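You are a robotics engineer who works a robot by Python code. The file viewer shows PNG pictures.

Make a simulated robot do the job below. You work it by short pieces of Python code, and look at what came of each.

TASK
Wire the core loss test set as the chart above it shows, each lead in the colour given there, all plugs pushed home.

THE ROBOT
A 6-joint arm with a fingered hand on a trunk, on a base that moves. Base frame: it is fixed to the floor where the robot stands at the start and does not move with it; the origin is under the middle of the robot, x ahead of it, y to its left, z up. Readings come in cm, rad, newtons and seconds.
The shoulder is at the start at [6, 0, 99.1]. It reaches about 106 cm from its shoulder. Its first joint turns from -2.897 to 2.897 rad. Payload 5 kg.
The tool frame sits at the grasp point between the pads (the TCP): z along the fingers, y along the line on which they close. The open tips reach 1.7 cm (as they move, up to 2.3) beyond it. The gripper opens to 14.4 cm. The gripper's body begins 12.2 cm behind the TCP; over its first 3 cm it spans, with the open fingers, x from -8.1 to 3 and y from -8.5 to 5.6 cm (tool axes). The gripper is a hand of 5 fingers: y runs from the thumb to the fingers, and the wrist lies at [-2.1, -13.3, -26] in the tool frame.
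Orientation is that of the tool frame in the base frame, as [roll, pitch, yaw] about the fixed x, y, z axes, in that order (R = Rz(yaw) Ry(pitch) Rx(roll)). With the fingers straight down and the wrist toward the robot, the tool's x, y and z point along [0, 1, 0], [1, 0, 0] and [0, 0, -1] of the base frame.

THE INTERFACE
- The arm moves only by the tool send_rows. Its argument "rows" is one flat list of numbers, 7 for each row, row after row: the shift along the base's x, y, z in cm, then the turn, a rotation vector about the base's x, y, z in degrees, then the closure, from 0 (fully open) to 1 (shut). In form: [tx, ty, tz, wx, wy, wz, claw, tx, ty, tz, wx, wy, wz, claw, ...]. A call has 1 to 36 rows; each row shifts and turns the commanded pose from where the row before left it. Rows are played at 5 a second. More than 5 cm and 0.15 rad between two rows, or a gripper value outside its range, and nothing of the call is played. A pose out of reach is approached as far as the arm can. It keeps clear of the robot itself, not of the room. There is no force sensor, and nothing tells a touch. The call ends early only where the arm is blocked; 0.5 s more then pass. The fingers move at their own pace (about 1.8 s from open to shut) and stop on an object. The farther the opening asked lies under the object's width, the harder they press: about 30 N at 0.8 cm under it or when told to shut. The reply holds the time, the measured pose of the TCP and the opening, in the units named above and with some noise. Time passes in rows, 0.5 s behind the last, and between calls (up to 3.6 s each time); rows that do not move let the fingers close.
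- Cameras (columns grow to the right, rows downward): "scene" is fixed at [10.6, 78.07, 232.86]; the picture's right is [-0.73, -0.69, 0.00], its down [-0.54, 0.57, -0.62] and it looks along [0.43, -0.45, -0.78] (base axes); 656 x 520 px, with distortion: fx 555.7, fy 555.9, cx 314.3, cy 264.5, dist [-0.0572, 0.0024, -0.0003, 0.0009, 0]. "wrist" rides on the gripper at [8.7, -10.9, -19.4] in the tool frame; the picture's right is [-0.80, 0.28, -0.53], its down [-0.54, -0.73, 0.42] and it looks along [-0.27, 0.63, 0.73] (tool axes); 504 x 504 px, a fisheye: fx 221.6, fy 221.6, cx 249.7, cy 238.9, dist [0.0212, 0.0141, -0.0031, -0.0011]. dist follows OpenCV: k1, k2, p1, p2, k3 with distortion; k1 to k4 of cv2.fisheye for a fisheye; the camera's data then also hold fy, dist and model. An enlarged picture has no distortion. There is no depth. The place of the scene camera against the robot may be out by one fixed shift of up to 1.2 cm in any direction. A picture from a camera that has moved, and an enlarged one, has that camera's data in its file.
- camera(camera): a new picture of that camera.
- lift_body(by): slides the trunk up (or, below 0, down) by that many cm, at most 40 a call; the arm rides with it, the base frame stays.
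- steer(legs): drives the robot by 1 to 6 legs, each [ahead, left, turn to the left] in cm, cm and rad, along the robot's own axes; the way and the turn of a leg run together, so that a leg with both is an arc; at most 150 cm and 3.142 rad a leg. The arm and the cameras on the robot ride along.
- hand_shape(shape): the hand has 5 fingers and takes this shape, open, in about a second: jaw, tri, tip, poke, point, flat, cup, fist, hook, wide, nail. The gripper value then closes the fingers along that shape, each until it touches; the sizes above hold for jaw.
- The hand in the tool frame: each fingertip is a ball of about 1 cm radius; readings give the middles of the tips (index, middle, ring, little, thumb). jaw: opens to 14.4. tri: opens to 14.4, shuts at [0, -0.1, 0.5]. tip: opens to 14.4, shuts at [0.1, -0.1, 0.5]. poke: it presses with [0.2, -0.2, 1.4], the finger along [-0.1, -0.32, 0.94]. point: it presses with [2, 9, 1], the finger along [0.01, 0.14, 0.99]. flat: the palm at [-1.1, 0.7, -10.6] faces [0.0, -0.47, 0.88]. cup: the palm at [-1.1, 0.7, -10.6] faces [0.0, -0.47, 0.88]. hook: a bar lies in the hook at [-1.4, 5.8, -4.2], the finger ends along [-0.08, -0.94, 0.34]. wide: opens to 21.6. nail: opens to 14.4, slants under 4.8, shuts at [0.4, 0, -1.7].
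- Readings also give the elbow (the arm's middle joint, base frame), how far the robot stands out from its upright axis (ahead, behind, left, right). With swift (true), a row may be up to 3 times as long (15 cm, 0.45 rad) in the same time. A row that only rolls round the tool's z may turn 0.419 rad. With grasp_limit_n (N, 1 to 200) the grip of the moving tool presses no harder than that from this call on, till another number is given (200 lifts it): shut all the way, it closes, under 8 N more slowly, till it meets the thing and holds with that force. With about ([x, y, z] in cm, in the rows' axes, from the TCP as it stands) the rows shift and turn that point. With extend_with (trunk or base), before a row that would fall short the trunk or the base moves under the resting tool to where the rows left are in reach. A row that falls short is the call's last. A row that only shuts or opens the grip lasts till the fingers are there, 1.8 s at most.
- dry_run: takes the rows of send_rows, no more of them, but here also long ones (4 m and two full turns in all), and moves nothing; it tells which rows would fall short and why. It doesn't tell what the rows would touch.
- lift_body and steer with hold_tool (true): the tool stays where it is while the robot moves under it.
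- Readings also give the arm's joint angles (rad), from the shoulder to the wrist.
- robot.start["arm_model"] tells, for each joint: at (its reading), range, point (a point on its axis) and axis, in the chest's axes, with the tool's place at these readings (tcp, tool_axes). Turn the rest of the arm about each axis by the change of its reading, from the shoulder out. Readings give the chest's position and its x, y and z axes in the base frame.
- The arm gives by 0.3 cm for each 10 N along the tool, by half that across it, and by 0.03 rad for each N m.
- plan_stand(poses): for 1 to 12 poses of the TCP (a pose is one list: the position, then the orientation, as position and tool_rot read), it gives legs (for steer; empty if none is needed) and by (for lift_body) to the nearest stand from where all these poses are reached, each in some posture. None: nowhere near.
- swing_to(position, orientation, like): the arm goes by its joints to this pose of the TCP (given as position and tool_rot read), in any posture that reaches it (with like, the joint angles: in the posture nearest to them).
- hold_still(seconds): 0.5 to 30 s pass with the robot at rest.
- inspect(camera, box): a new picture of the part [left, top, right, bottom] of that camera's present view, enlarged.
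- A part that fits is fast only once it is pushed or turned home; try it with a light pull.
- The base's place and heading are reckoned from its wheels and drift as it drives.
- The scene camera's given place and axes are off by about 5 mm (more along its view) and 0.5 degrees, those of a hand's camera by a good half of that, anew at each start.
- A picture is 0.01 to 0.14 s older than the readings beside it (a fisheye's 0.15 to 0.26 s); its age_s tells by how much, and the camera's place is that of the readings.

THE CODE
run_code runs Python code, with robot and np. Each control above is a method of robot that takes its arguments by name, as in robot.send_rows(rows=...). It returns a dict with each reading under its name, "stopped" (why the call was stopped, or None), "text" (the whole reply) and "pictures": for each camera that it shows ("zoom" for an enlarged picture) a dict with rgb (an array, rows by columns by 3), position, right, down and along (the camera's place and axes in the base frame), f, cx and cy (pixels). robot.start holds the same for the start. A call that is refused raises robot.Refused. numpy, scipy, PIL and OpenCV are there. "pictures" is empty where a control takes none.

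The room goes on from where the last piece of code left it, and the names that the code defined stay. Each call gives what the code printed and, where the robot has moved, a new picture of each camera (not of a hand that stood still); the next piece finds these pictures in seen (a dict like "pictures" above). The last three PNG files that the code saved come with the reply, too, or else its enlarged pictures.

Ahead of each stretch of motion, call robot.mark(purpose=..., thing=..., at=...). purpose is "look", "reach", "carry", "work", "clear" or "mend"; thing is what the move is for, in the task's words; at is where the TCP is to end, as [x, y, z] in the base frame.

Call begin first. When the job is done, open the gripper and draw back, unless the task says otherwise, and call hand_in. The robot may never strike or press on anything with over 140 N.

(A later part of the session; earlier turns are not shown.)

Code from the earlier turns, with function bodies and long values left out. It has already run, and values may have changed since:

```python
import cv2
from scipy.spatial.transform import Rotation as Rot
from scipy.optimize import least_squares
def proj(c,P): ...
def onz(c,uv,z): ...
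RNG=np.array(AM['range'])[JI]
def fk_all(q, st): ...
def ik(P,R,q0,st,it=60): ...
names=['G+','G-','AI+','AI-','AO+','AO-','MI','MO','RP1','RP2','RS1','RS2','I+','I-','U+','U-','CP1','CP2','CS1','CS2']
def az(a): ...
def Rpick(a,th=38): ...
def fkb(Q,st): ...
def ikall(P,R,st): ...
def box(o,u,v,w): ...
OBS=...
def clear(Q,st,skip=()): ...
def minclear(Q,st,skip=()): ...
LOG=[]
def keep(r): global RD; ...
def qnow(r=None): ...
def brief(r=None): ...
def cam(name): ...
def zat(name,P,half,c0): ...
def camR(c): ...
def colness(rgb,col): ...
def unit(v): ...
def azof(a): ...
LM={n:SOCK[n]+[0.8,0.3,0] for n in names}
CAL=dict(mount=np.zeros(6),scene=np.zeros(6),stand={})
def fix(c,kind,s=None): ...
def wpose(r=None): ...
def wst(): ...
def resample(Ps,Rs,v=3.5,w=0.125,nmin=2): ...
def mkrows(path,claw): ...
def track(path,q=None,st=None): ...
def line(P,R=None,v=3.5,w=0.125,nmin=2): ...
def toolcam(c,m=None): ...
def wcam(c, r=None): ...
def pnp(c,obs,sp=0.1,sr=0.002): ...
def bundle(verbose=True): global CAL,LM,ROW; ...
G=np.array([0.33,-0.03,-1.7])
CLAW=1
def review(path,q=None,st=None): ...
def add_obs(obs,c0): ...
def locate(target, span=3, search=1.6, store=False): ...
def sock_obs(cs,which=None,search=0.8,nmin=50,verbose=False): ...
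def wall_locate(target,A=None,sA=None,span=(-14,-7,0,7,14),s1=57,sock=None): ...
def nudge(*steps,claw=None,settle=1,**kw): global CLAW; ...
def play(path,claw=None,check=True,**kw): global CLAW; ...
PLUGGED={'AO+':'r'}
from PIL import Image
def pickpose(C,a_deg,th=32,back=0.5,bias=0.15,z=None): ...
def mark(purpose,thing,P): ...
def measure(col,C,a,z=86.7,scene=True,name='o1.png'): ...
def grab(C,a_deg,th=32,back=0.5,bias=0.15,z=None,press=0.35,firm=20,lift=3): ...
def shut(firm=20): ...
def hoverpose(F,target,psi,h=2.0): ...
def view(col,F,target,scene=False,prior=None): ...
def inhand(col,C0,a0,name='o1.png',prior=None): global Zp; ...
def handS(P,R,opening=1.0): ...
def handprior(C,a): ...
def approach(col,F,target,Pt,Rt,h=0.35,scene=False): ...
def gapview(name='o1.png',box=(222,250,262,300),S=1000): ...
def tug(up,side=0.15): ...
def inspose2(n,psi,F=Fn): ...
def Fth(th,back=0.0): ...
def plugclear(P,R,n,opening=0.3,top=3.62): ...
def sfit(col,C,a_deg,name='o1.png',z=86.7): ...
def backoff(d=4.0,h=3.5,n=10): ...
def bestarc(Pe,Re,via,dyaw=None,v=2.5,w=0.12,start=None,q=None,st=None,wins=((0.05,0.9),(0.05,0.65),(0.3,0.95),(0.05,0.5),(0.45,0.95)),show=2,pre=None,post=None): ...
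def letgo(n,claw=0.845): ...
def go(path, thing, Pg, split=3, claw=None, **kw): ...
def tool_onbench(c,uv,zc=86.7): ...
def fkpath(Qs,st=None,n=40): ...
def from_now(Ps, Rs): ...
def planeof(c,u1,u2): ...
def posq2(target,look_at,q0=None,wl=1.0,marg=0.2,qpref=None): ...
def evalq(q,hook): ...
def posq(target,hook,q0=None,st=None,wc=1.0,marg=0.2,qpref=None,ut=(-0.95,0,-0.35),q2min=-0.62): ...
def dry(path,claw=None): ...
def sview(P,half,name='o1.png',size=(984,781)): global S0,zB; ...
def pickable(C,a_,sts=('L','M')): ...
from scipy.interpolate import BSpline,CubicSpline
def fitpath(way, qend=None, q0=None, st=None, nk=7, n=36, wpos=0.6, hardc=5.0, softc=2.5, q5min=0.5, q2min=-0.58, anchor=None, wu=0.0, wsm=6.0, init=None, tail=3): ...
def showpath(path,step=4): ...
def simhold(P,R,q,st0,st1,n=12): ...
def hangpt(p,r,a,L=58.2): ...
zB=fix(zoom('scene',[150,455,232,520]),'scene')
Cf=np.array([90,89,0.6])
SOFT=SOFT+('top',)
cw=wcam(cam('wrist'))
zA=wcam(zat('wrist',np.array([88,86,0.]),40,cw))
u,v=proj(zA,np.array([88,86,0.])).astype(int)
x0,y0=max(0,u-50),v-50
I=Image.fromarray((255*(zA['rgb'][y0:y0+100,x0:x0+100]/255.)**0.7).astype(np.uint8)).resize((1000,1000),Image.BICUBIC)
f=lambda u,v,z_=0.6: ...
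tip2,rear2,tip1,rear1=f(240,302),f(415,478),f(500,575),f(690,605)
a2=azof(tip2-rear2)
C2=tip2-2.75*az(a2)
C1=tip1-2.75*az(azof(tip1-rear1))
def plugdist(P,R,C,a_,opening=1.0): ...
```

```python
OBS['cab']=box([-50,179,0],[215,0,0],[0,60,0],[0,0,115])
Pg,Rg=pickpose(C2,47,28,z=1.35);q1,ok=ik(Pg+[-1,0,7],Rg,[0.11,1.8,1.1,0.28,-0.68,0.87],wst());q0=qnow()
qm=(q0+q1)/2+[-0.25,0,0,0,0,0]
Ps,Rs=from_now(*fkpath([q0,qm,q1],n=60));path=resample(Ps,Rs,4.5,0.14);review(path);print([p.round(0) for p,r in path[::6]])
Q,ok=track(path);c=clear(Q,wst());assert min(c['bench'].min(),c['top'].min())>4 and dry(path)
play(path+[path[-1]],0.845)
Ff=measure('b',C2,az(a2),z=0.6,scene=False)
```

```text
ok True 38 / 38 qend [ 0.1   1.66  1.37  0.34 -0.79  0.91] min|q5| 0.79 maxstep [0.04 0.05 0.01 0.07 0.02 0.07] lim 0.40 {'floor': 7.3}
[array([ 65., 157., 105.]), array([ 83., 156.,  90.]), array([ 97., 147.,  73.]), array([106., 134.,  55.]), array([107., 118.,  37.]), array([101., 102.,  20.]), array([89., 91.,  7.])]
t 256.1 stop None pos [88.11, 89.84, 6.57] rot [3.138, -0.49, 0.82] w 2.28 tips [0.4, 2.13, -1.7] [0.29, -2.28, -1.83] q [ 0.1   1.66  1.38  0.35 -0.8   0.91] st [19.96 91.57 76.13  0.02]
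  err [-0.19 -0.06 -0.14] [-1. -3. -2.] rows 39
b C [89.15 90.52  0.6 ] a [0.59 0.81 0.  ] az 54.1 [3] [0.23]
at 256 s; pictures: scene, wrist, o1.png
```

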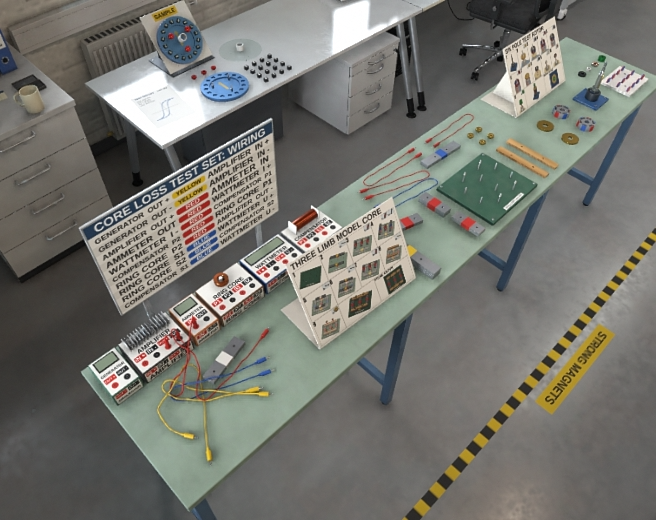

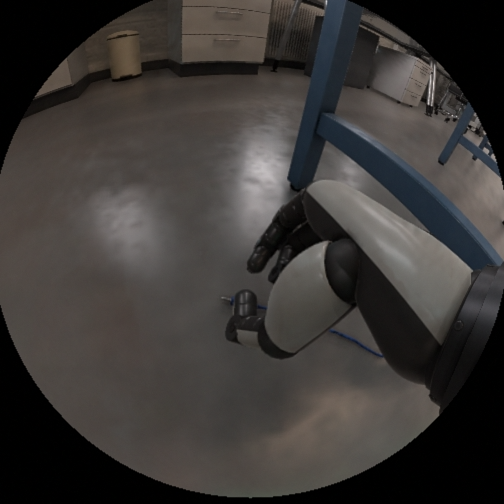

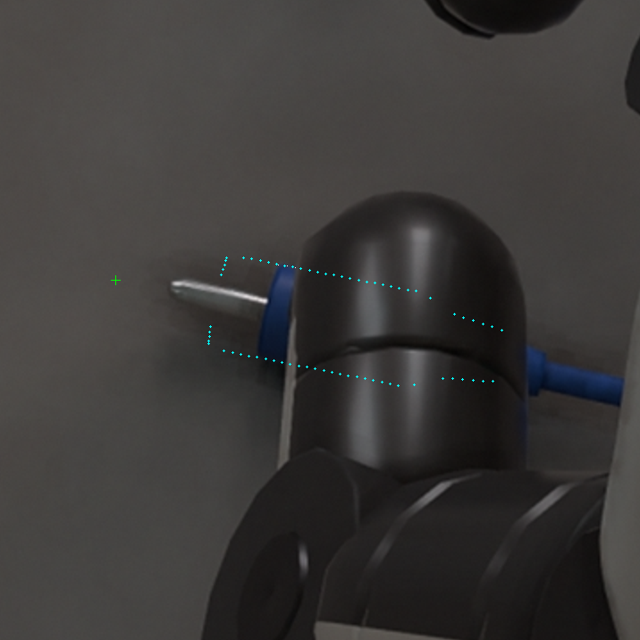

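```python
def fromdraw(F,uv,z_,i=0):
    c=F['cs'][i];u,v=2*proj(c,F['C']);s=max(160,int(2*4.2*c['f']/((F['C']-c['position'])@c['along'])));k=2*s/640
    return onz(c,((int(u-s)+uv[0]*k)/2-.25,(int(v-s)+uv[1]*k)/2-.25),z_)
tp,re_=fromdraw(Ff,(169,288),0.6),fromdraw(Ff,(546,371),0.6);print(tp,re_,np.linalg.norm(tp-re_),azof(tp-re_))
a2=azof(tp-re_);C2=(tp+re_)/2-0.245*az(a2);print(C2)
Pg,Rg=pickpose(C2,a2-3,28,0.55,0.05,z=1.35);path=line(Pg+[0,0,1.5],Rg,v=1.6);play(path+[path[-1]],0.845)
Ff=measure('b',C2,az(a2),z=0.6,scene=False)
```

```text
[90.38 92.15  0.6 ] [87.32 88.13  0.6 ] 5.051447356156616 52.7547419262973
[88.7  89.94  0.6 ]
t 257.6 stop None pos [88.89, 89.43, 1.22] rot [-3.138, -0.487, 0.865] w 2.28 tips [0.4, 2.13, -1.7] [0.29, -2.28, -1.83] q [ 0.13  1.83  1.13  0.24 -0.71  0.89] st [19.95 91.57 76.13  0.02]
  err [ 0.26 -0.    0.01] [ 1.  4. -2.] rows 6
b C [89.15 90.13  0.6 ] a [ 0.62  0.79 -0.  ] az 51.9 [34] [0.18]
at 258 s; pictures: scene, wrist, o1.png
```

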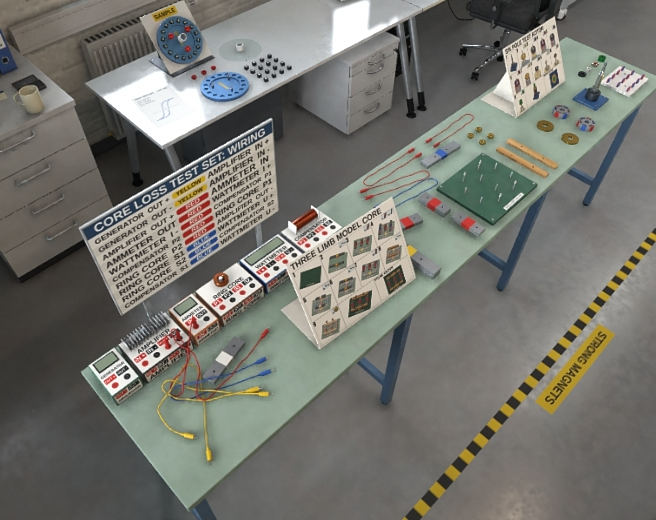

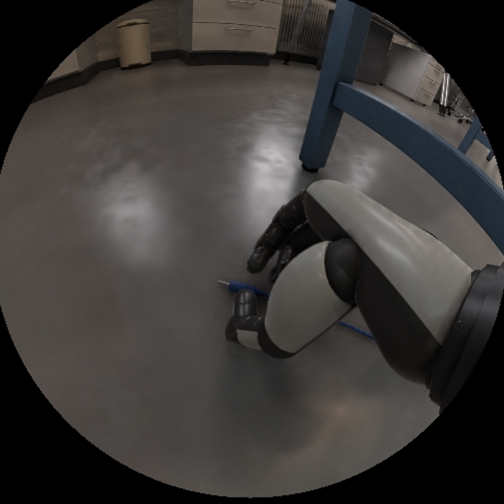

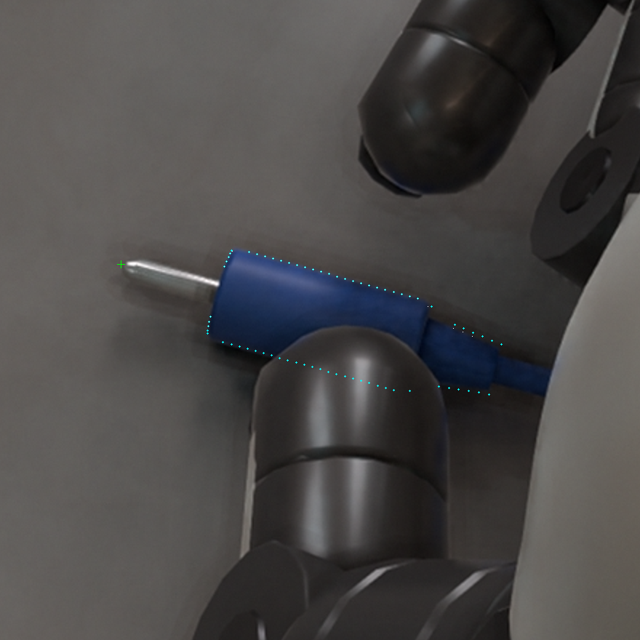

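```python
grab(Ff['C'],azof(Ff['a'])-1,28,0.4,0.0,z=1.35,press=0.45)
shut(15)
nudge([0,0,.8],[0,0,.8],[0,0,.8],[0,0,.8],claw=1.0,settle=1)
F=inhand('b',Fth(27)['C'],Fth(27)['a'])
def seat(F):
    out=[]
    for t in (RD['fingertips'][0],RD['fingertips'][4]):
        d=np.array(t)-F['C'];n=unit(np.cross(F['a'],[0,1,0]));out+=[round(float(d@F['a']),2),round(float(-d@n),2)]
    print('tips along/perp (index, thumb)',out)
seat(F)
```

```text
t 258.4 stop None pos [89.11, 89.86, -0.49] rot [-3.137, -0.486, 0.885] w 2.3 tips [0.41, 2.07, -1.61] [0.29, -2.28, -1.83] q [ 0.12  1.9   1.04  0.21 -0.67  0.89] st [19.94 91.57 76.13  0.02]
  err [-0.1   0.15  0.25] [ 0.  5. -1.] rows 2
t 259.5 stop None pos [89.12, 89.82, -0.55] rot [-3.136, -0.485, 0.884] w 1.17 tips [0.47, 1.54, -1.62] [0.43, -1.7, -1.85] q [ 0.12  1.9   1.04  0.21 -0.67  0.89] st [19.94 91.57 76.13  0.02]
t 260.5 stop None pos [89.12, 89.8, -0.59] rot [-3.137, -0.485, 0.885] w 0.57 tips [0.56, 1.05, -1.61] [0.45, -1.53, -1.81] q [ 0.12  1.9   1.04  0.21 -0.67  0.89] st [19.94 91.57 76.13  0.02]
t 262.0 stop None pos [89.1, 89.65, 2.61] rot [-3.139, -0.482, 0.886] w 0.62 tips [0.56, 1.05, -1.61] [0.31, -1.6, -1.81] q [ 0.13  1.79  1.18  0.22 -0.71  0.9 ] st [19.95 91.57 76.13  0.02]
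C [ 0.38 -0.16 -1.03] a [ 0.87 -0.1   0.48] theta 28.5 tip [ 2.78 -0.43  0.28] rms 0.26 {'side': 22, 'rel': 12, 'pin': 10, 'tip': 1, 'front': 18, 'frontp': 11, 'rear': 2, 'rearin': 21} [  2.02 -13.75   2.7   -0.15]
tips along/perp (index, thumb) [-0.24, 0.6, -0.29, 0.65]
at 262 s; pictures: scene, wrist, o1.png
```

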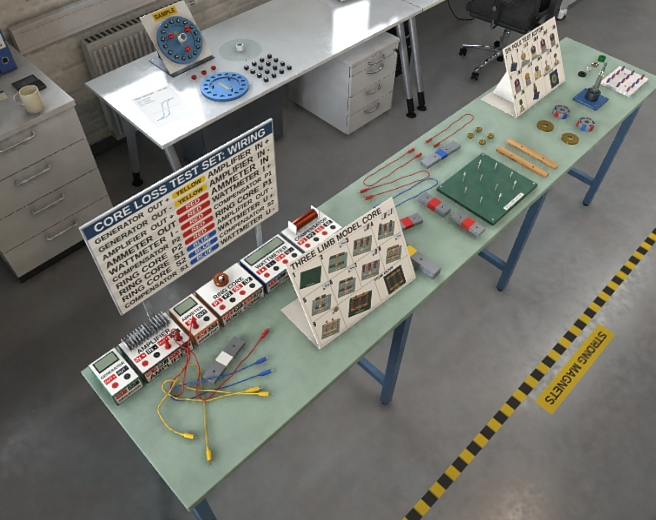

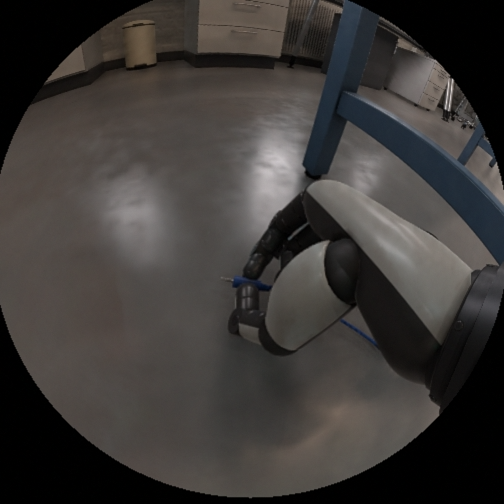

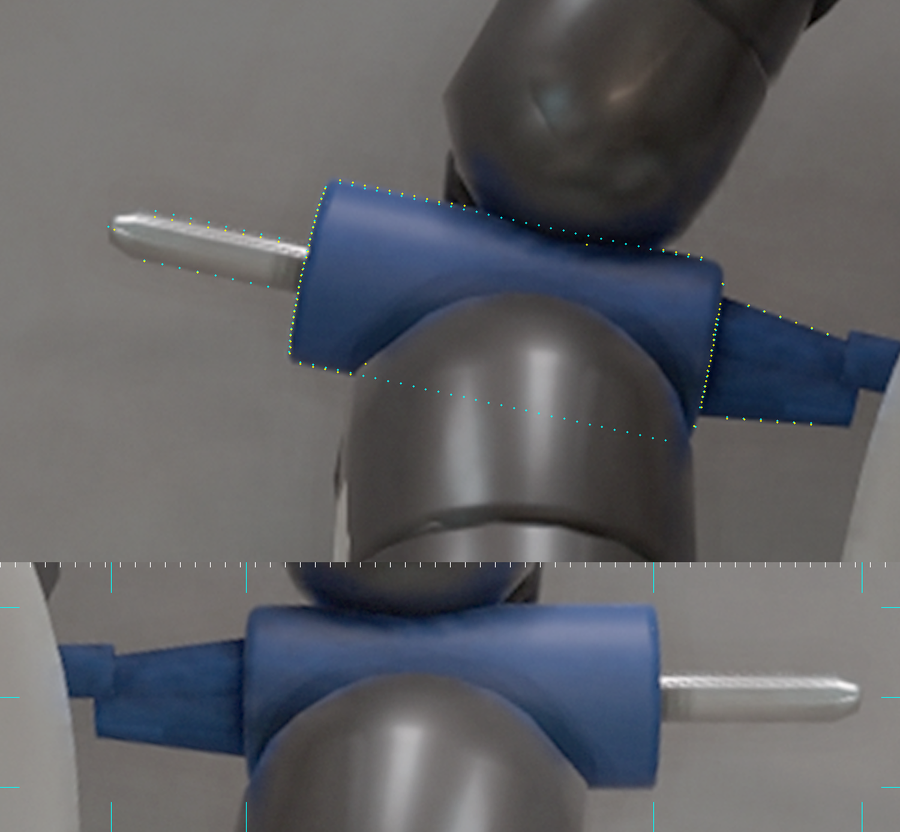

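```python
q=qnow();print([minclear(q[None],np.array(wst())+[0,0,dz,0],('floor',)) for dz in range(0,41,8)])
assert min(minclear(q[None],np.array(wst())+[0,0,dz,0],('floor',))[1] for dz in range(0,41,4))>3
mark('carry','blue lead to RING CORE S2',LM['RS2'])
keep(robot.lift_body(by=40));brief()
F=inhand('b',F['C'],F['a'],None);seat(F)
for e in ([72,44,124],):
    Pe,Re=np.array(e,float),Rpick(115,-35);print([q.round(2).tolist() for q in ikall(Pe,Re,wst())])
```

```text
[('leg', 7.2), ('leg', 7.2), ('leg', 7.2), ('leg', 7.2), ('leg', 7.2), ('leg', 7.2)]
t 267.3 stop None pos [89.29, 89.64, 42.47] rot [-3.138, -0.487, 0.887] w 0.39 tips [0.56, 1.05, -1.61] [0.52, -1.51, -1.75] q [ 0.13  1.8   1.18  0.21 -0.71  0.9 ] st [ 19.96  91.65 116.15   0.02]
C [ 0.45 -0.13 -0.88] a [0.95 0.02 0.33] theta 19.0 tip [ 3.05 -0.07  0.02] rms 0.28 {'side': 25, 'rel': 12, 'pin': 4, 'tip': 1, 'front': 18, 'frontp': 11, 'rear': 1, 'rearin': 14} [ 2.49 -3.39  1.76 -0.09]
tips along/perp (index, thumb) [-0.11, 0.73, -0.25, 0.85]
[[1.0, 0.16, 1.6, -2.11, -0.99, 1.42], [1.0, 0.16, 1.6, 0.5, 0.99, -2.25]]
at 267 s; pictures: scene, wrist, 814_zoom.png
```

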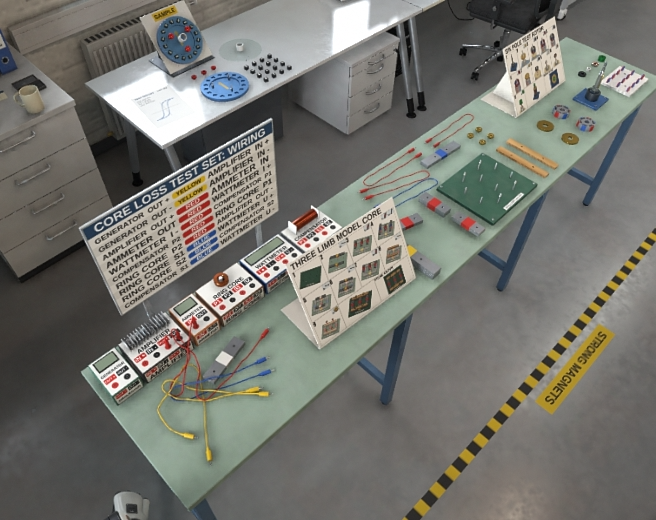

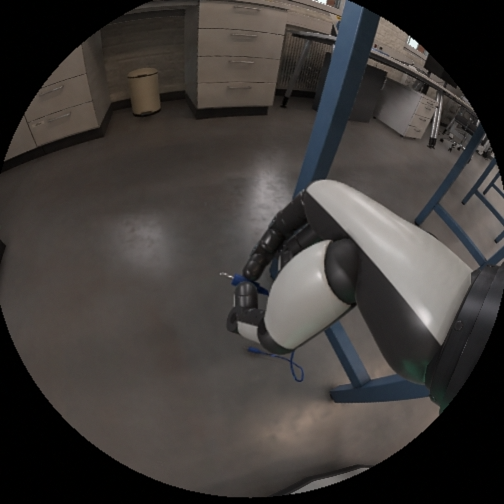

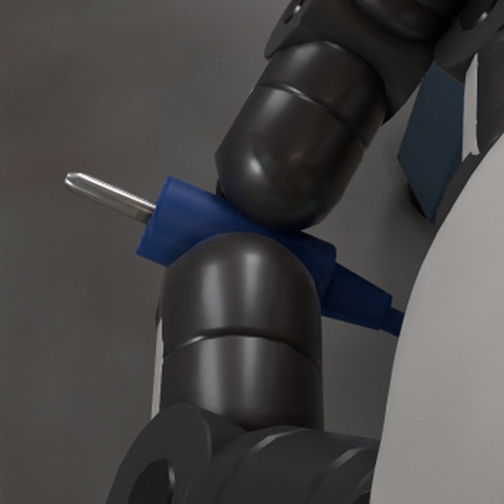

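```python
def fitpath(way,qend=None,q0=None,st=None,nk=7,n=36,wpos=0.6,hardc=5.0,softc=2.5,q5min=0.5,q2min=-0.58,wsm=6.0,init=None,tail=3,extra=None,skip=(),nfev=40):
    # the pinch point runs through the way points; the hand's attitude is free in between, and the joints move smoothly
    st=st or wst();q0=qnow() if q0 is None else np.array(q0);p,r,*_=fk_all(q0,st);W=[p+r@G]+[np.array(w,float) for w in way]
    if qend is not None: p,r,*_=fk_all(qend,st);W.append(p+r@G)
    W=np.array(W);s=np.r_[0,np.cumsum(np.linalg.norm(np.diff(W,axis=0),axis=1)**0.75)];s/=s[-1];t=np.linspace(0,1,n);X=CubicSpline(s,W,bc_type='natural')(t)
    kn=np.r_[[0]*3,np.linspace(0,1,nk-2),[1]*3];B=BSpline.design_matrix(np.clip(t,0,1-1e-9),kn,3).toarray();sg=np.sign(q0[4]);free=nk-1-(qend is not None)
    def ctrl(x): c=np.vstack([q0,x.reshape(-1,6)]);return np.vstack([c,qend]) if qend is not None else c
    fade=np.clip(np.minimum(np.arange(n),(n-1-np.arange(n)) if qend is not None else n)/tail/2,0,1)
    def res(x):
        Q=B@ctrl(x);p,r,*_=fkb(Q,st);g=p+r@G;c=clear(Q,st,skip)
        o=[(wpos*(g-X)).ravel(),wsm*(np.diff(Q,axis=0)*[1,1,1,.8,.8,.6]).ravel(),4*wsm*np.diff(Q,2,axis=0).ravel(),10*np.maximum(0,q5min-sg*Q[:,4])*fade,20*np.maximum(0,q2min-Q[:,1]),20*np.maximum(0,np.maximum(RNG[:,0]+0.15-Q,Q-RNG[:,1]+0.15)).max(1)*fade]
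        o+=[np.maximum(0,(softc if k in SOFT else hardc)*fade-v)*fade*1.5 for k,v in c.items()]
        if extra: o.append(np.ravel(extra(t,X,r,Q)))
        return np.concatenate(o)
    qe=q0 if qend is None else np.array(qend);x0=(np.linspace(q0,qe,nk) if init is None else np.array(init))[1:1+free].ravel()
    f=least_squares(res,x0,max_nfev=nfev);t2=np.linspace(0,1-1e-9,90);Q=BSpline.design_matrix(t2,kn,3).toarray()@ctrl(f.x);p,r,*_=fkb(Q,st)
    Qn=B@ctrl(f.x);pn,rn,*_=fkb(Qn,st);print('cost %.1f'%f.cost,'pos err %.1f'%np.linalg.norm(pn+rn@G-X,axis=1).max())
    return list(p),list(r),Q
ut=unit([0.9,0,0.43])
ex=lambda t,X,r,Q:(r[:,2,:]-ut)*(3*np.clip(t/0.2,0,1))[:,None]
init=np.linspace(qnow(),[0.6,-0.2,2.0,-0.5,-0.7,2.5],9)
Ps,Rs,Q=fitpath([[92,96,70],[88,98,115],[78,88,150],[68,62,152],[65,51,146]],nk=9,n=48,extra=ex,init=init)
path=resample(*from_now(Ps,Rs),4.0,0.125);review(path);showpath(path,3)
```

```text
cost 18.6 pos err 0.6
ok True 50 / 50 qend [ 1.07 -0.25  2.31 -0.27 -1.01  2.61] min|q5| 0.74 maxstep [0.06 0.09 0.06 0.04 0.12 0.14] lim 0.15 {'bench': 2.4, 'leg': 4.8, 'endframe': 5.8, 'top': 3.6}
[89. 90. 44.] [50. 29.] [ 0.13  1.8   1.18  0.21 -0.74  0.94]
[90. 91. 49.] [44. 46.] [ 0.14  1.8   1.25  0.22 -1.07  1.31]
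[91. 93. 55.] [41. 64.] [ 0.14  1.8   1.3   0.24 -1.37  1.7 ]
[92. 94. 62.] [43. 83.] [ 0.15  1.79  1.32  0.27 -1.66  2.07]
[92. 96. 72.] [ 50. 100.] [ 0.15  1.71  1.39  0.29 -1.93  2.42]
[92. 97. 82.] [ 57. 109.] [ 0.16  1.54  1.54  0.28 -2.12  2.61]
[91. 98. 92.] [ 63. 113.] [ 0.18  1.31  1.72  0.23 -2.19  2.69]
[ 90.  98. 103.] [ 67. 115.] [ 0.21  1.06  1.89  0.14 -2.18  2.75]
[ 88.  98. 113.] [ 70. 117.] [ 0.24  0.79  2.05  0.04 -2.1   2.79]
[ 86.  97. 124.] [ 71. 117.] [ 0.26  0.51  2.17 -0.07 -1.96  2.82]
[ 84.  96. 134.] [ 69. 117.] [ 0.29  0.23  2.24 -0.18 -1.76  2.84]
[ 81.  93. 144.] [ 64. 117.] [ 0.35 -0.05  2.28 -0.26 -1.54  2.85]
[ 77.  87. 151.] [ 52. 118.] [ 0.48 -0.26  2.31 -0.32 -1.33  2.85]
[ 74.  77. 154.] [ 38. 118.] [ 0.66 -0.38  2.33 -0.33 -1.19  2.83]
[ 70.  68. 153.] [ 24. 118.] [ 0.83 -0.4   2.34 -0.32 -1.1   2.78]
[ 67.  58. 150.] [ 12. 116.] [ 0.98 -0.34  2.33 -0.29 -1.04  2.7 ]
[ 65.  52. 146.] [  4. 112.] [ 1.06 -0.26  2.32 -0.27 -1.01  2.62]
at 267 s; pictures: none, as the robot has not moved
```

```python
def ex(t,X,r,Q):
    c=clear(Q,wst())
    return np.r_[((r[:,2,:]-ut)*(3*np.clip(t/0.2,0,1))[:,None]).ravel(),2*np.maximum(0,7-c['bench'])*np.clip(t/0.1,0,1)]
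Ps,Rs,Q=fitpath([[91,99,70],[87,102,115],[78,90,152],[68,63,154],[65,51,149.5]],nk=9,n=48,extra=ex,init=init,hardc=6.5)
path=resample(*from_now(Ps,Rs),4.0,0.125);review(path)
Qq,ok=track(path);c=clear(Qq,wst());assert c['bench'].min()>5 and dry(path)
print([hangpt(p,r,F['a']).round(0) for p,r in path[-18::3]])
play(path+[path[-1]]*2,1.0,grasp_limit_n=12)
F=inhand('b',F['C'],F['a'],None) or F;seat(F)
P,R=wpose();hp=hangpt(P,R,F['a']);sview(hp,45,'o1.png');print(hp,proj(zB,hp)*1.5)
```

```text
cost 19.7 pos err 0.6
ok True 51 / 51 qend [ 1.06 -0.29  2.26 -0.31 -0.91  2.62] min|q5| 0.74 maxstep [0.06 0.09 0.06 0.05 0.12 0.14] lim 0.15 {'bench': 6.8, 'leg': 7.2}
[array([82., 98., 84.]), array([79., 91., 91.]), array([76., 82., 95.]), array([72., 72., 96.]), array([69., 63., 94.]), array([66., 54., 91.])]
t 278.2 stop None pos [75.22, 80.87, 155.7] rot [0.169, -1.062, -2.578] w 0.26 tips [0.49, 1.0, -1.55] [0.42, -1.52, -1.86] q [ 0.59 -0.41  2.32 -0.35 -1.15  2.83] st [ 19.83  91.59 116.22   0.02]
  err [ 8.47 30.04  5.81] [ -87. -154.  656.] rows 53
C [ 0.42 -0.14 -0.85] a [ 0.95 -0.06  0.3 ] theta 17.6 tip [ 3.03 -0.3  -0.03] rms 0.32 {'side': 19, 'rel': 12, 'pin': 11, 'tip': 1, 'front': 12, 'frontp': 11, 'rear': 1, 'rearin': 14} [  3.87 -10.38   2.46  -0.19]
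tips along/perp (index, thumb) [-0.21, 0.68, -0.22, 0.96]
[75.3  80.93 95.27] [495.36 385.2 ]
at 281 s; pictures: scene, wrist, o1.png
```

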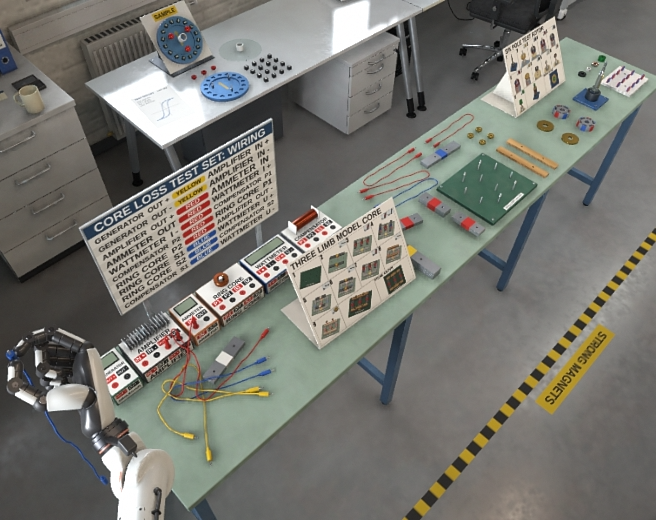

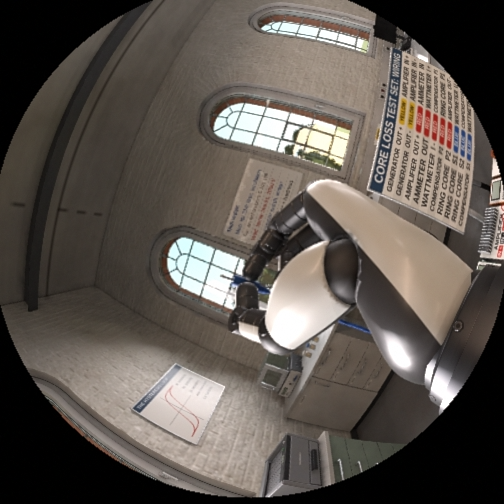

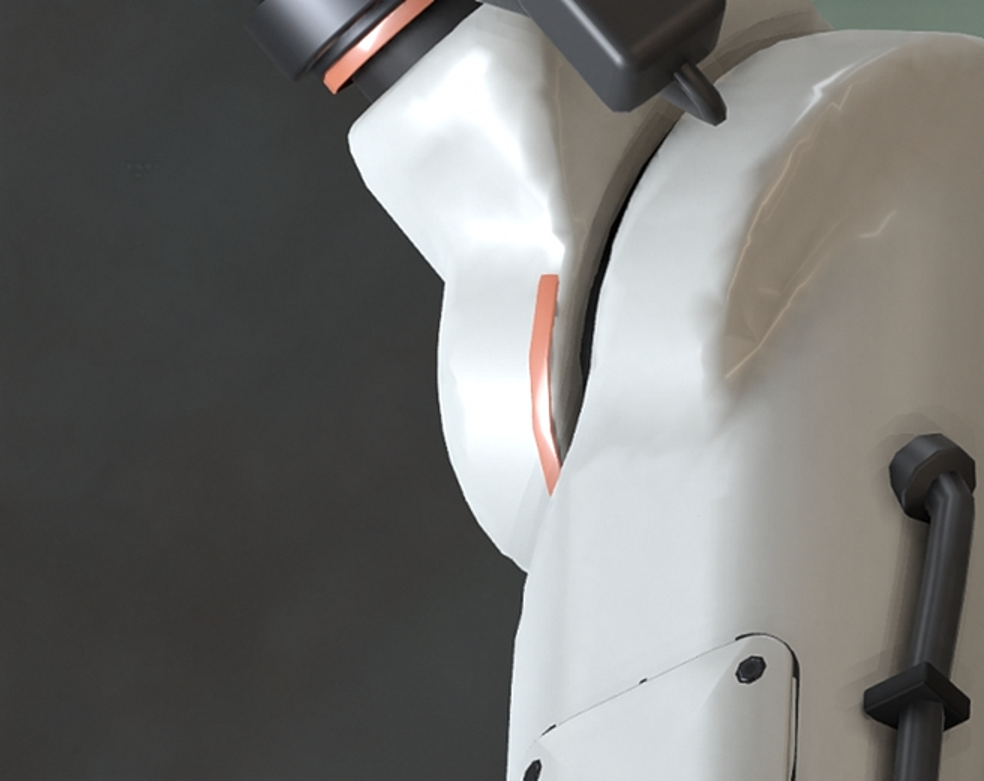

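```python
print(LOG[-1]['text'][:700]);print(LOG[-2]['text'][:300])
p2=line(*path[-1],v=3.0);print(dry(p2))
```

```text
t: 278.2
position: [75.22, 80.87, 155.7]
tool_rot: [0.169, -1.062, -2.578]
gripper_width: 0.26
shape: nail
fingertips: [[0.49, 1.0, -1.55], [-1.23, -0.27, -8.29], [-3.65, -0.62, -9.22], [-5.31, -0.77, -9.94], [0.42, -1.52, -1.86]]
joint angles: [0.593, -0.408, 0.0, 2.316, -0.349, -1.145, 2.827]
elbow: [16.85, 97.12, 150.38]
out of reach, approached as far as the arm can: row 5 (row 5: the arm would meet the robot's body; short by 2.1 cm and 0.052 rad)
joints allow a turn about the tool's z of: [0.0, -1.571]
trunk travel left (down, up): [-57.0, 2.0]
robot x, y, heading: [19.54, 91.58, 0.024]
stands out: [57.2, 31.9, 31.9, 31.9]
chest position: [19.83, 91.59, 116.22]
chest axes: [[0.9997, 0.0
t: 275.6
position: [80.11, 94.08, 149.9]
tool_rot: [0.184, -1.076, -2.25]
gripper_width: 0.35
shape: nail
fingertips: [[0.56, 1.05, -1.61], [-1.23, -0.27, -8.29], [-3.63, -0.65, -9.32], [-5.25, -0.82, -9.98], [0.42, -1.52, -1.86]]
joint angles: [0.344, -0.195, 0.0, 2.283, -0.293, -1.377, 2.848]
elbo
would fall short: row 2, 3, 4, 5, 6, 7, 8, 9, 10, 11, 12, 13 (row 2: the arm would meet the robot's body; short by 2.3 cm and 0.052 rad; another posture of the arm reaches the last pose; with extend_with the robot looks for a place from which the rows are in reach)
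fingertips at the last pose, as now bent (base frame): [[65.3, 49.8, 149.9], [59.5, 51.0, 145.8], [59.6, 51.5, 143.3], [59.5, 51.8, 14
False
at 286 s; pictures: scene, wrist
```

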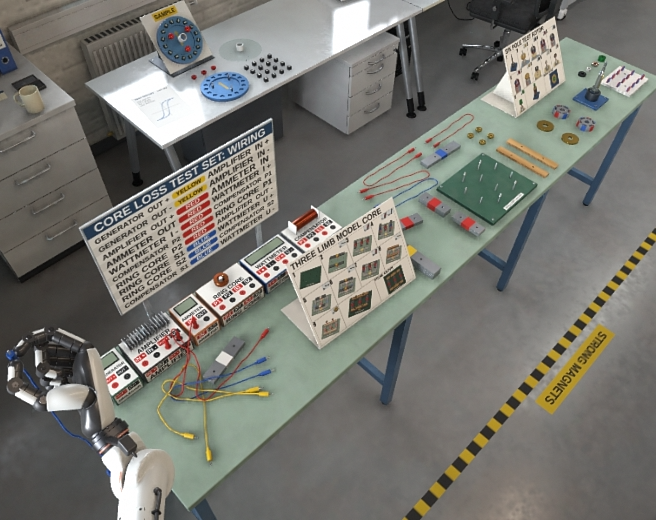

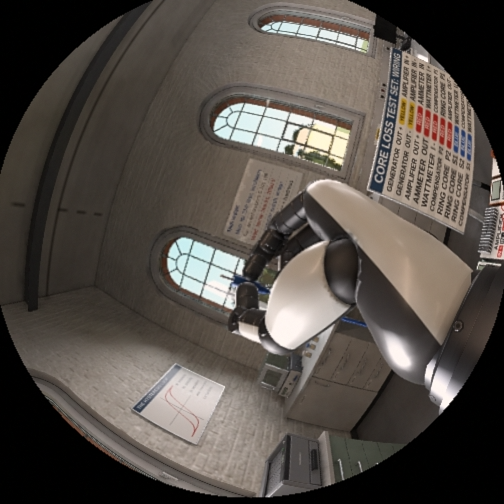

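```python
stN=[10,57,116,0.024]
P_,R_=hoverpose(F|dict(tip=F['C']+2.746*F['a']),'RS2',115,-1.39);sol=[(minclear(q[None],stN,SOFT),q.round(2).tolist()) for q in ikall(P_,R_,stN)];print(sol)
assert any(s[1][2]>0.6 for s in sol)
h=RD['robot x, y, heading'][2];d=np.array([-9.5,-32.0]);leg=[d[0]*np.cos(h)+d[1]*np.sin(h),-d[0]*np.sin(h)+d[1]*np.cos(h),0]
keep(robot.steer(legs=[[float(x) for x in leg]]));brief();print(RD['robot x, y, heading'],RD['stopped'])
STAND=4;CAL['stand'][4]=np.array([0.,0,0,0,0,0])
P,R=wpose();hp=hangpt(P,R,F['a']);print(hp)
```

```text
[(('card', 8.2), [0.44, 1.1, 1.25, 0.25, -0.67, -1.22])]
t 292.5 stop None pos [66.12, 49.85, 155.69] rot [0.161, -1.066, -2.558] w 0.36 tips [0.52, 1.03, -1.61] [0.42, -1.52, -1.86] q [ 0.59 -0.41  2.32 -0.36 -1.13  2.83] st [ 10.66  59.69 116.24   0.04]
[10.56, 59.67, 0.037] None
[66.19 49.41 95.25]
at 293 s; pictures: scene, wrist
```

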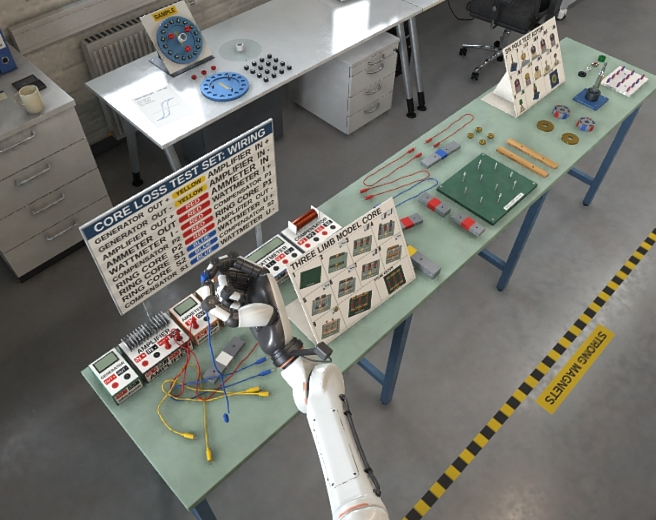

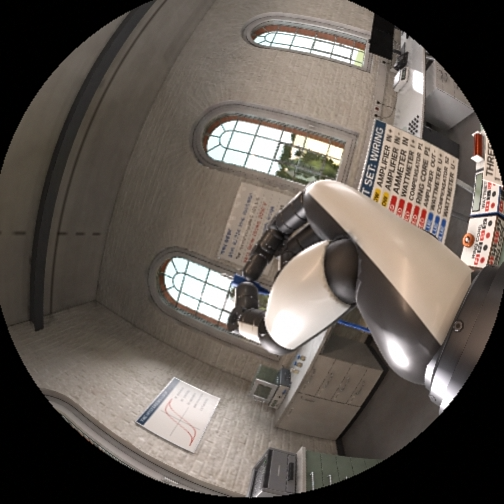

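```python
def dry(path,claw=None):
    k=int(np.ceil(len(path)/36));sub=path[k-1::k]
    if sub[-1] is not path[-1]: sub=sub[:35]+[path[-1]]
    r=robot.dry_run(rows=mkrows(sub,CLAW if claw is None else claw));ok=r['text'].startswith('every row')
    if not ok: print(r['text'][:400])
    return ok
P,R=wpose();Cw=P+R@F['C'];S0=fix(cam('scene'),'scene');zs=fix(zat('scene',Cw,36,S0),'scene')
m=(colness(zs['rgb'],'b')>70).astype(np.uint8);m=cv2.erode(m,np.ones((21,21),np.uint8));n_,lab,stt,cen=cv2.connectedComponentsWithStats(m)
i=1+np.argmin(np.linalg.norm(cen[1:]-proj(zs,Cw),axis=1));Xc=Cw+0.5*R@F['a'];d_=onz(zs,cen[i],Xc[2])-Xc;print('shift',d_,stt[i]);Image.fromarray(zs['rgb']).save('o2.png')
if np.linalg.norm(d_)<4: CAL['stand'][4][:2]=d_[:2]
F['tip']=F['C']+2.746*F['a']
Pe,Re=hoverpose(F,'RS2',115,5.0);qe,ok=ik(Pe,Re,[0.44,1.0,1.3,0.25,-0.67,-1.22],wst());print(qe,ok)
ex=lambda t,X,r,Q:((r[:,2,:]-ut)*(2*np.clip((X[:,2]-136)/8,0,1))[:,None])
Ps,Rs,Q=fitpath([[65.5,51,146],[67,49,137],[72,43,125],[82,32,114],[92,22,106]],qe,nk=10,n=48,extra=ex,q2min=-0.37,q5min=0.45)
path=resample(*from_now(Ps,Rs),3.0,0.135);ok=review(path);showpath(path,5)
assert ok and dry(path)
play(path+[path[-1]],1.0)
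F=inhand('b',F['C'],F['a'],'o1.png') or F;seat(F)
```

```text
shift [ 0.53 -0.48  0.  ] [322 205  28  32 517]
[ 0.49  0.98  1.31  0.15 -0.59 -1.19] True
cost 6.6 pos err 0.2
ok True 34 / 34 qend [ 0.49  0.98  1.31  0.15 -0.59 -1.19] min|q5| 0.59 maxstep [0.02 0.06 0.08 0.04 0.08 0.17] lim 0.14 {'card': 7.1, 'boxes': 7.0, 'toroid': 6.2}
[ 65.  49. 155.] [ 42. 118.] [ 0.59 -0.4   2.33 -0.35 -1.16  2.83]
[ 66.  51. 142.] [ 50. 106.] [ 0.66 -0.24  2.42 -0.44 -1.47  2.76]
[ 69.  46. 131.] [45. 86.] [ 0.73 -0.03  2.4  -0.47 -1.49  2.21]
[ 75.  40. 121.] [50. 63.] [ 0.71  0.17  2.3  -0.39 -1.33  1.46]
[ 82.  33. 114.] [77.  9.] [ 0.64  0.36  2.1  -0.26 -1.14  0.71]
[ 89.  25. 109.] [106. -49.] [ 0.57  0.59  1.82 -0.1  -0.91 -0.08]
[ 96.  18. 102.] [114. -67.] [ 0.5   0.87  1.45  0.09 -0.67 -0.92]
t 310.8 stop None pos [98.15, 15.26, 99.97] rot [2.939, 1.256, 1.813] w 0.15 tips [0.52, 1.03, -1.61] [0.38, -1.6, -1.69] q [ 0.49  0.97  1.31  0.15 -0.59 -1.18] st [ 10.95  59.58 116.11   0.04]
  err [ 0.25 -0.16  0.1 ] [ 2. -2. -1.] rows 35
C [ 0.39 -0.16 -0.79] a [ 0.95 -0.05  0.31] theta 18.2 tip [ 3.   -0.3   0.06] rms 0.25 {'side': 23, 'rel': 12, 'pin': 11, 'tip': 0, 'front': 18, 'frontp': 11, 'rear': 1, 'rearin': 13} [ 3.6   2.87  0.87 -0.17]
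tips along/perp (index, thumb) [-0.19, 0.81, -0.22, 0.85]
at 311 s; pictures: scene, wrist, o2.png, o1.png
```

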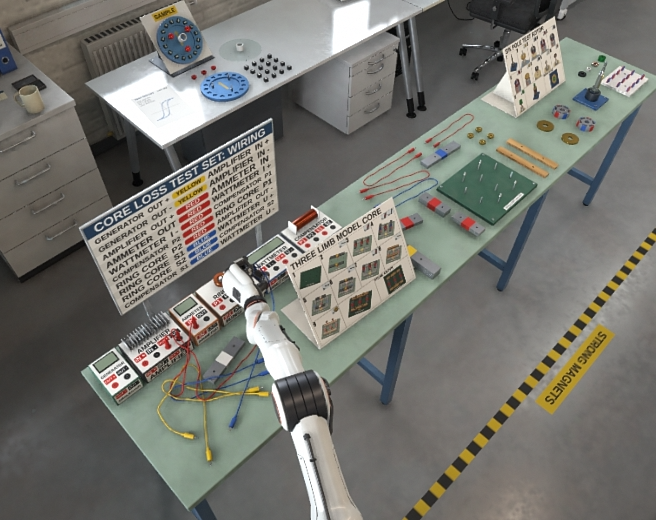

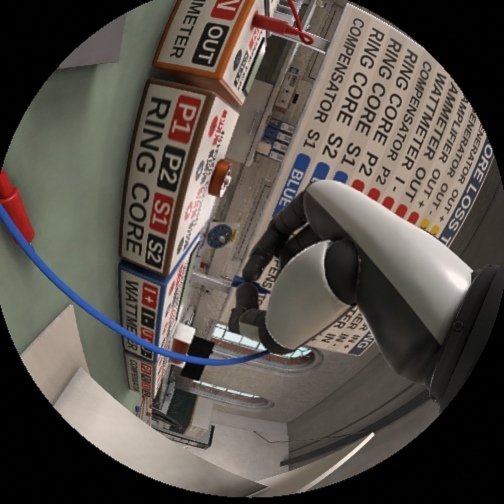

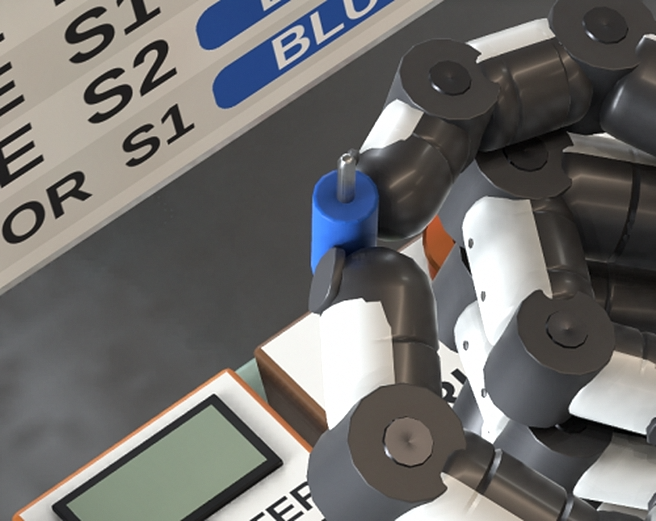

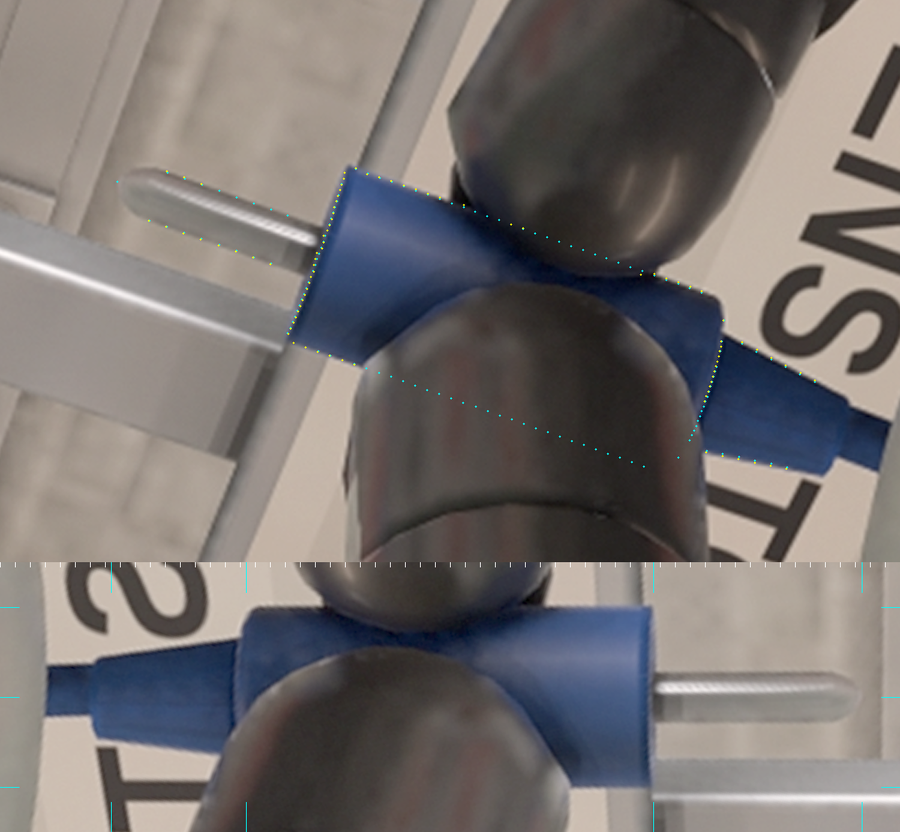

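```python
Pt,Rt,obs=locate('RS2',span=4,store=True)
P,R=wpose();print((Rot.from_matrix(Rt@R.T).as_rotvec()*1000).round())
bundle()
F,Pt,Rt=view('b',F,'RS2',scene=True)
Pw,Rw=wall_locate('RS2');print(Pw-Pt)
```

```text
pnp ['RS2', 'I+', 'RS1', 'I-', 'U+', 'RP2', 'RP1', 'U-', 'CP1', 'MO'] e 0.61 shift [-1.39 -0.81 -0.26]
[  0.  -4. -22.]
mount [ 0.11 -0.13  0.44] [-2.8   2.93  1.91] sd [0.05 0.05 0.08] [1.31 1.34 1.32]
scene [ 0.23 -0.02  0.05] [-5.   -2.21  9.32]
stands {0: (array([-0.1 , -0.33,  0.04]), array([ 0.34, -0.03,  5.95])), 4: (array([-0.55, -1.18, -0.1 ]), array([  0.11,   0.04, -21.31]))}
row [99.6163, 65.9543, 92.0349, -0.0354, 4.0016, 6.0748, 0.0001] sd [0.073, 0.053, 0.072, 0.001, 0.004, 0.007, 0.001]
rms [0.18, 0.33, 0.22, 0.13, 0.2, 0.31, 0.67, 0.22, 0.59]
dv [(0.04, 1.8), (0.0, 0.0), (0.14, 1.4), (0.04, 2.5), (0.05, 1.1), (0.12, 2.5), (0.08, 1.3), (0.09, 1.8), (0.1, 1.2)]
C [ 0.43 -0.19 -0.85] a [ 0.95 -0.05  0.32] theta 18.4 tip [ 3.03 -0.32  0.01] rms 0.22 {'side': 24, 'rel': 12, 'pin': 12, 'tip': 1, 'front': 18, 'frontp': 11, 'rear': 1, 'rearin': 13} [ 3.68  3.03  1.01 -0.09]
pnp ['RS1', 'RS2', 'I+', 'I-', 'U+', 'RP2', 'RP1', 'U-', 'CP2', 'MO', 'CP1', 'CS1', 'CS2'] e 32.40 shift [-0.08 -0.1  -0.08]
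tip-socket [-1.02 -1.06  4.86] tilt 1.1
  along view -0.12 across -1.46 axis [ 0.02 -0.01 -1.  ]
wall 88 e 0.25 shift [-0.06 -0.12 -0.1 ] [ 1.61 -5.29 -0.31]
[ 0.02 -0.02 -0.02]
at 311 s; pictures: o1.png, o2.png
```

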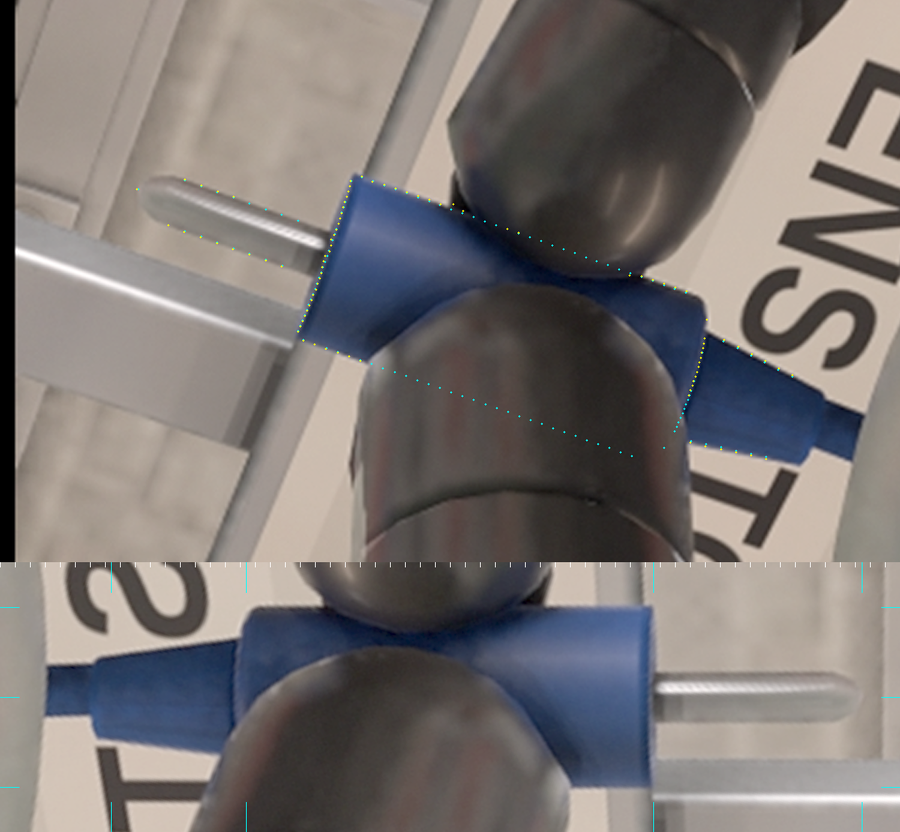

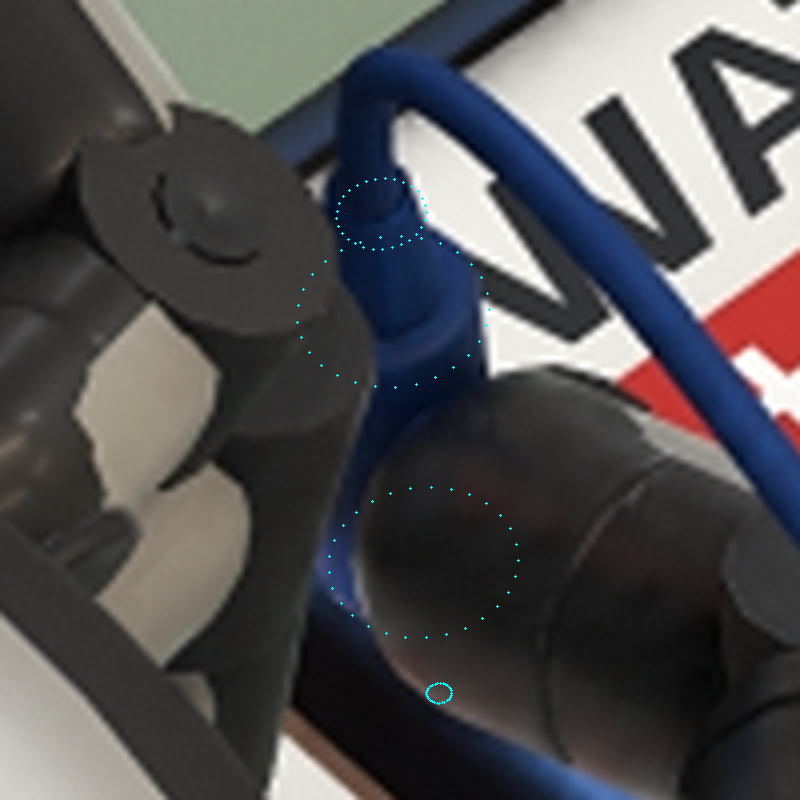

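```python
def locate(target,span=3,search=1.6,store=False,wall=True):
    # true tool pose from the sockets near the target; from the front labels where the camera is too low for that
    c0=cam('wrist');Wf=wcam(c0);i=names.index(target);cs=[];done=set()
    if Wf['position'][2]-LM[target][2]<1.3 and wall: return (*wall_locate(target,s1=WS1),{})
    for j in sorted(range(max(0,i-2*span),min(20,i+2*span+1)),key=lambda j:abs(j-i)):
        if j in done or names[j] in PLUGGED: continue
        uv=proj(Wf,LM[names[j]])
        if np.hypot(*(uv-[250,239]))>215: continue
        c=wcam(zat('wrist',LM[names[j]],42,Wf));cs.append(c)
        for k in range(20):
            u=proj(c,LM[names[k]])
            if 70<u[0]<434 and 70<u[1]<434: done.add(k)
    obs={n:v for n,v in sock_obs(cs,search=search,nmin=50).items() if n not in PLUGGED} if cs else {}
    while len(obs)>=3:
        p,Rc,e=pnp(Wf,obs,0.15,0.002);X={n:Rc.T@(LM[n]-p) for n in obs};er={n:np.linalg.norm(unit(X[n])-obs[n])/np.hypot(0.0002,0.005/np.linalg.norm(X[n])) for n in obs};w=max(er,key=er.get)
        if er[w]<3.5: break
        del obs[w]
    if len(obs)<3:
        print('too few sockets',list(obs));return (*wall_locate(target,s1=WS1),obs) if wall else (*wpose(),obs)
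    t=toolcam({});Rt=Rc@camR(t).T;Pt=p-Rt@t['position']
    print('pnp',list(obs),'e %.2f'%e,'shift',Pt-wpose()[0])
    if store: add_obs(obs,c0)
    return Pt,Rt,obs
WS1=57
Pt,Rt,obs=locate('RS2')
F,Pt,Rt=approach('b',F,'RS2',Pt,Rt,scene=True)
```

```text
pnp ['RS1', 'RS2', 'I+', 'I-', 'U+', 'RP2', 'RP1', 'U-', 'CP2', 'MO', 'CP1'] e 0.43 shift [-0.08 -0.11 -0.08]
tip-socket [-1.02 -1.06  4.86] tilt 1.1
t 312.9 stop None pos [99.15, 16.31, 95.46] rot [2.981, 1.25, 1.851] w 0.15 tips [0.52, 1.03, -1.61] [0.34, -1.52, -1.72] q [ 0.47  1.06  1.25  0.21 -0.61 -1.22] st [ 10.97  59.58 116.11   0.04]
  err [-0.05 -0.02  0.01] [-3. -4. -2.] rows 10
C [ 0.43 -0.19 -0.85] a [ 0.95 -0.06  0.29] theta 17.2 tip [ 3.05 -0.36 -0.04] rms 0.21 {'side': 24, 'rel': 12, 'pin': 7, 'tip': 1, 'front': 18, 'frontp': 11, 'rear': 1, 'rearin': 12} [5.05 2.44 0.64 0.04]
wall 83 e 0.25 shift [-0.09  0.01 -0.01] [ 1.88 -4.25 -0.48]
tip-socket [-0.12  0.13  0.42] tilt 1.5
  along view -0.18 across 0.03 axis [-0.02  0.01 -1.  ]
at 313 s; pictures: scene, wrist, o1.png, o2.png
```

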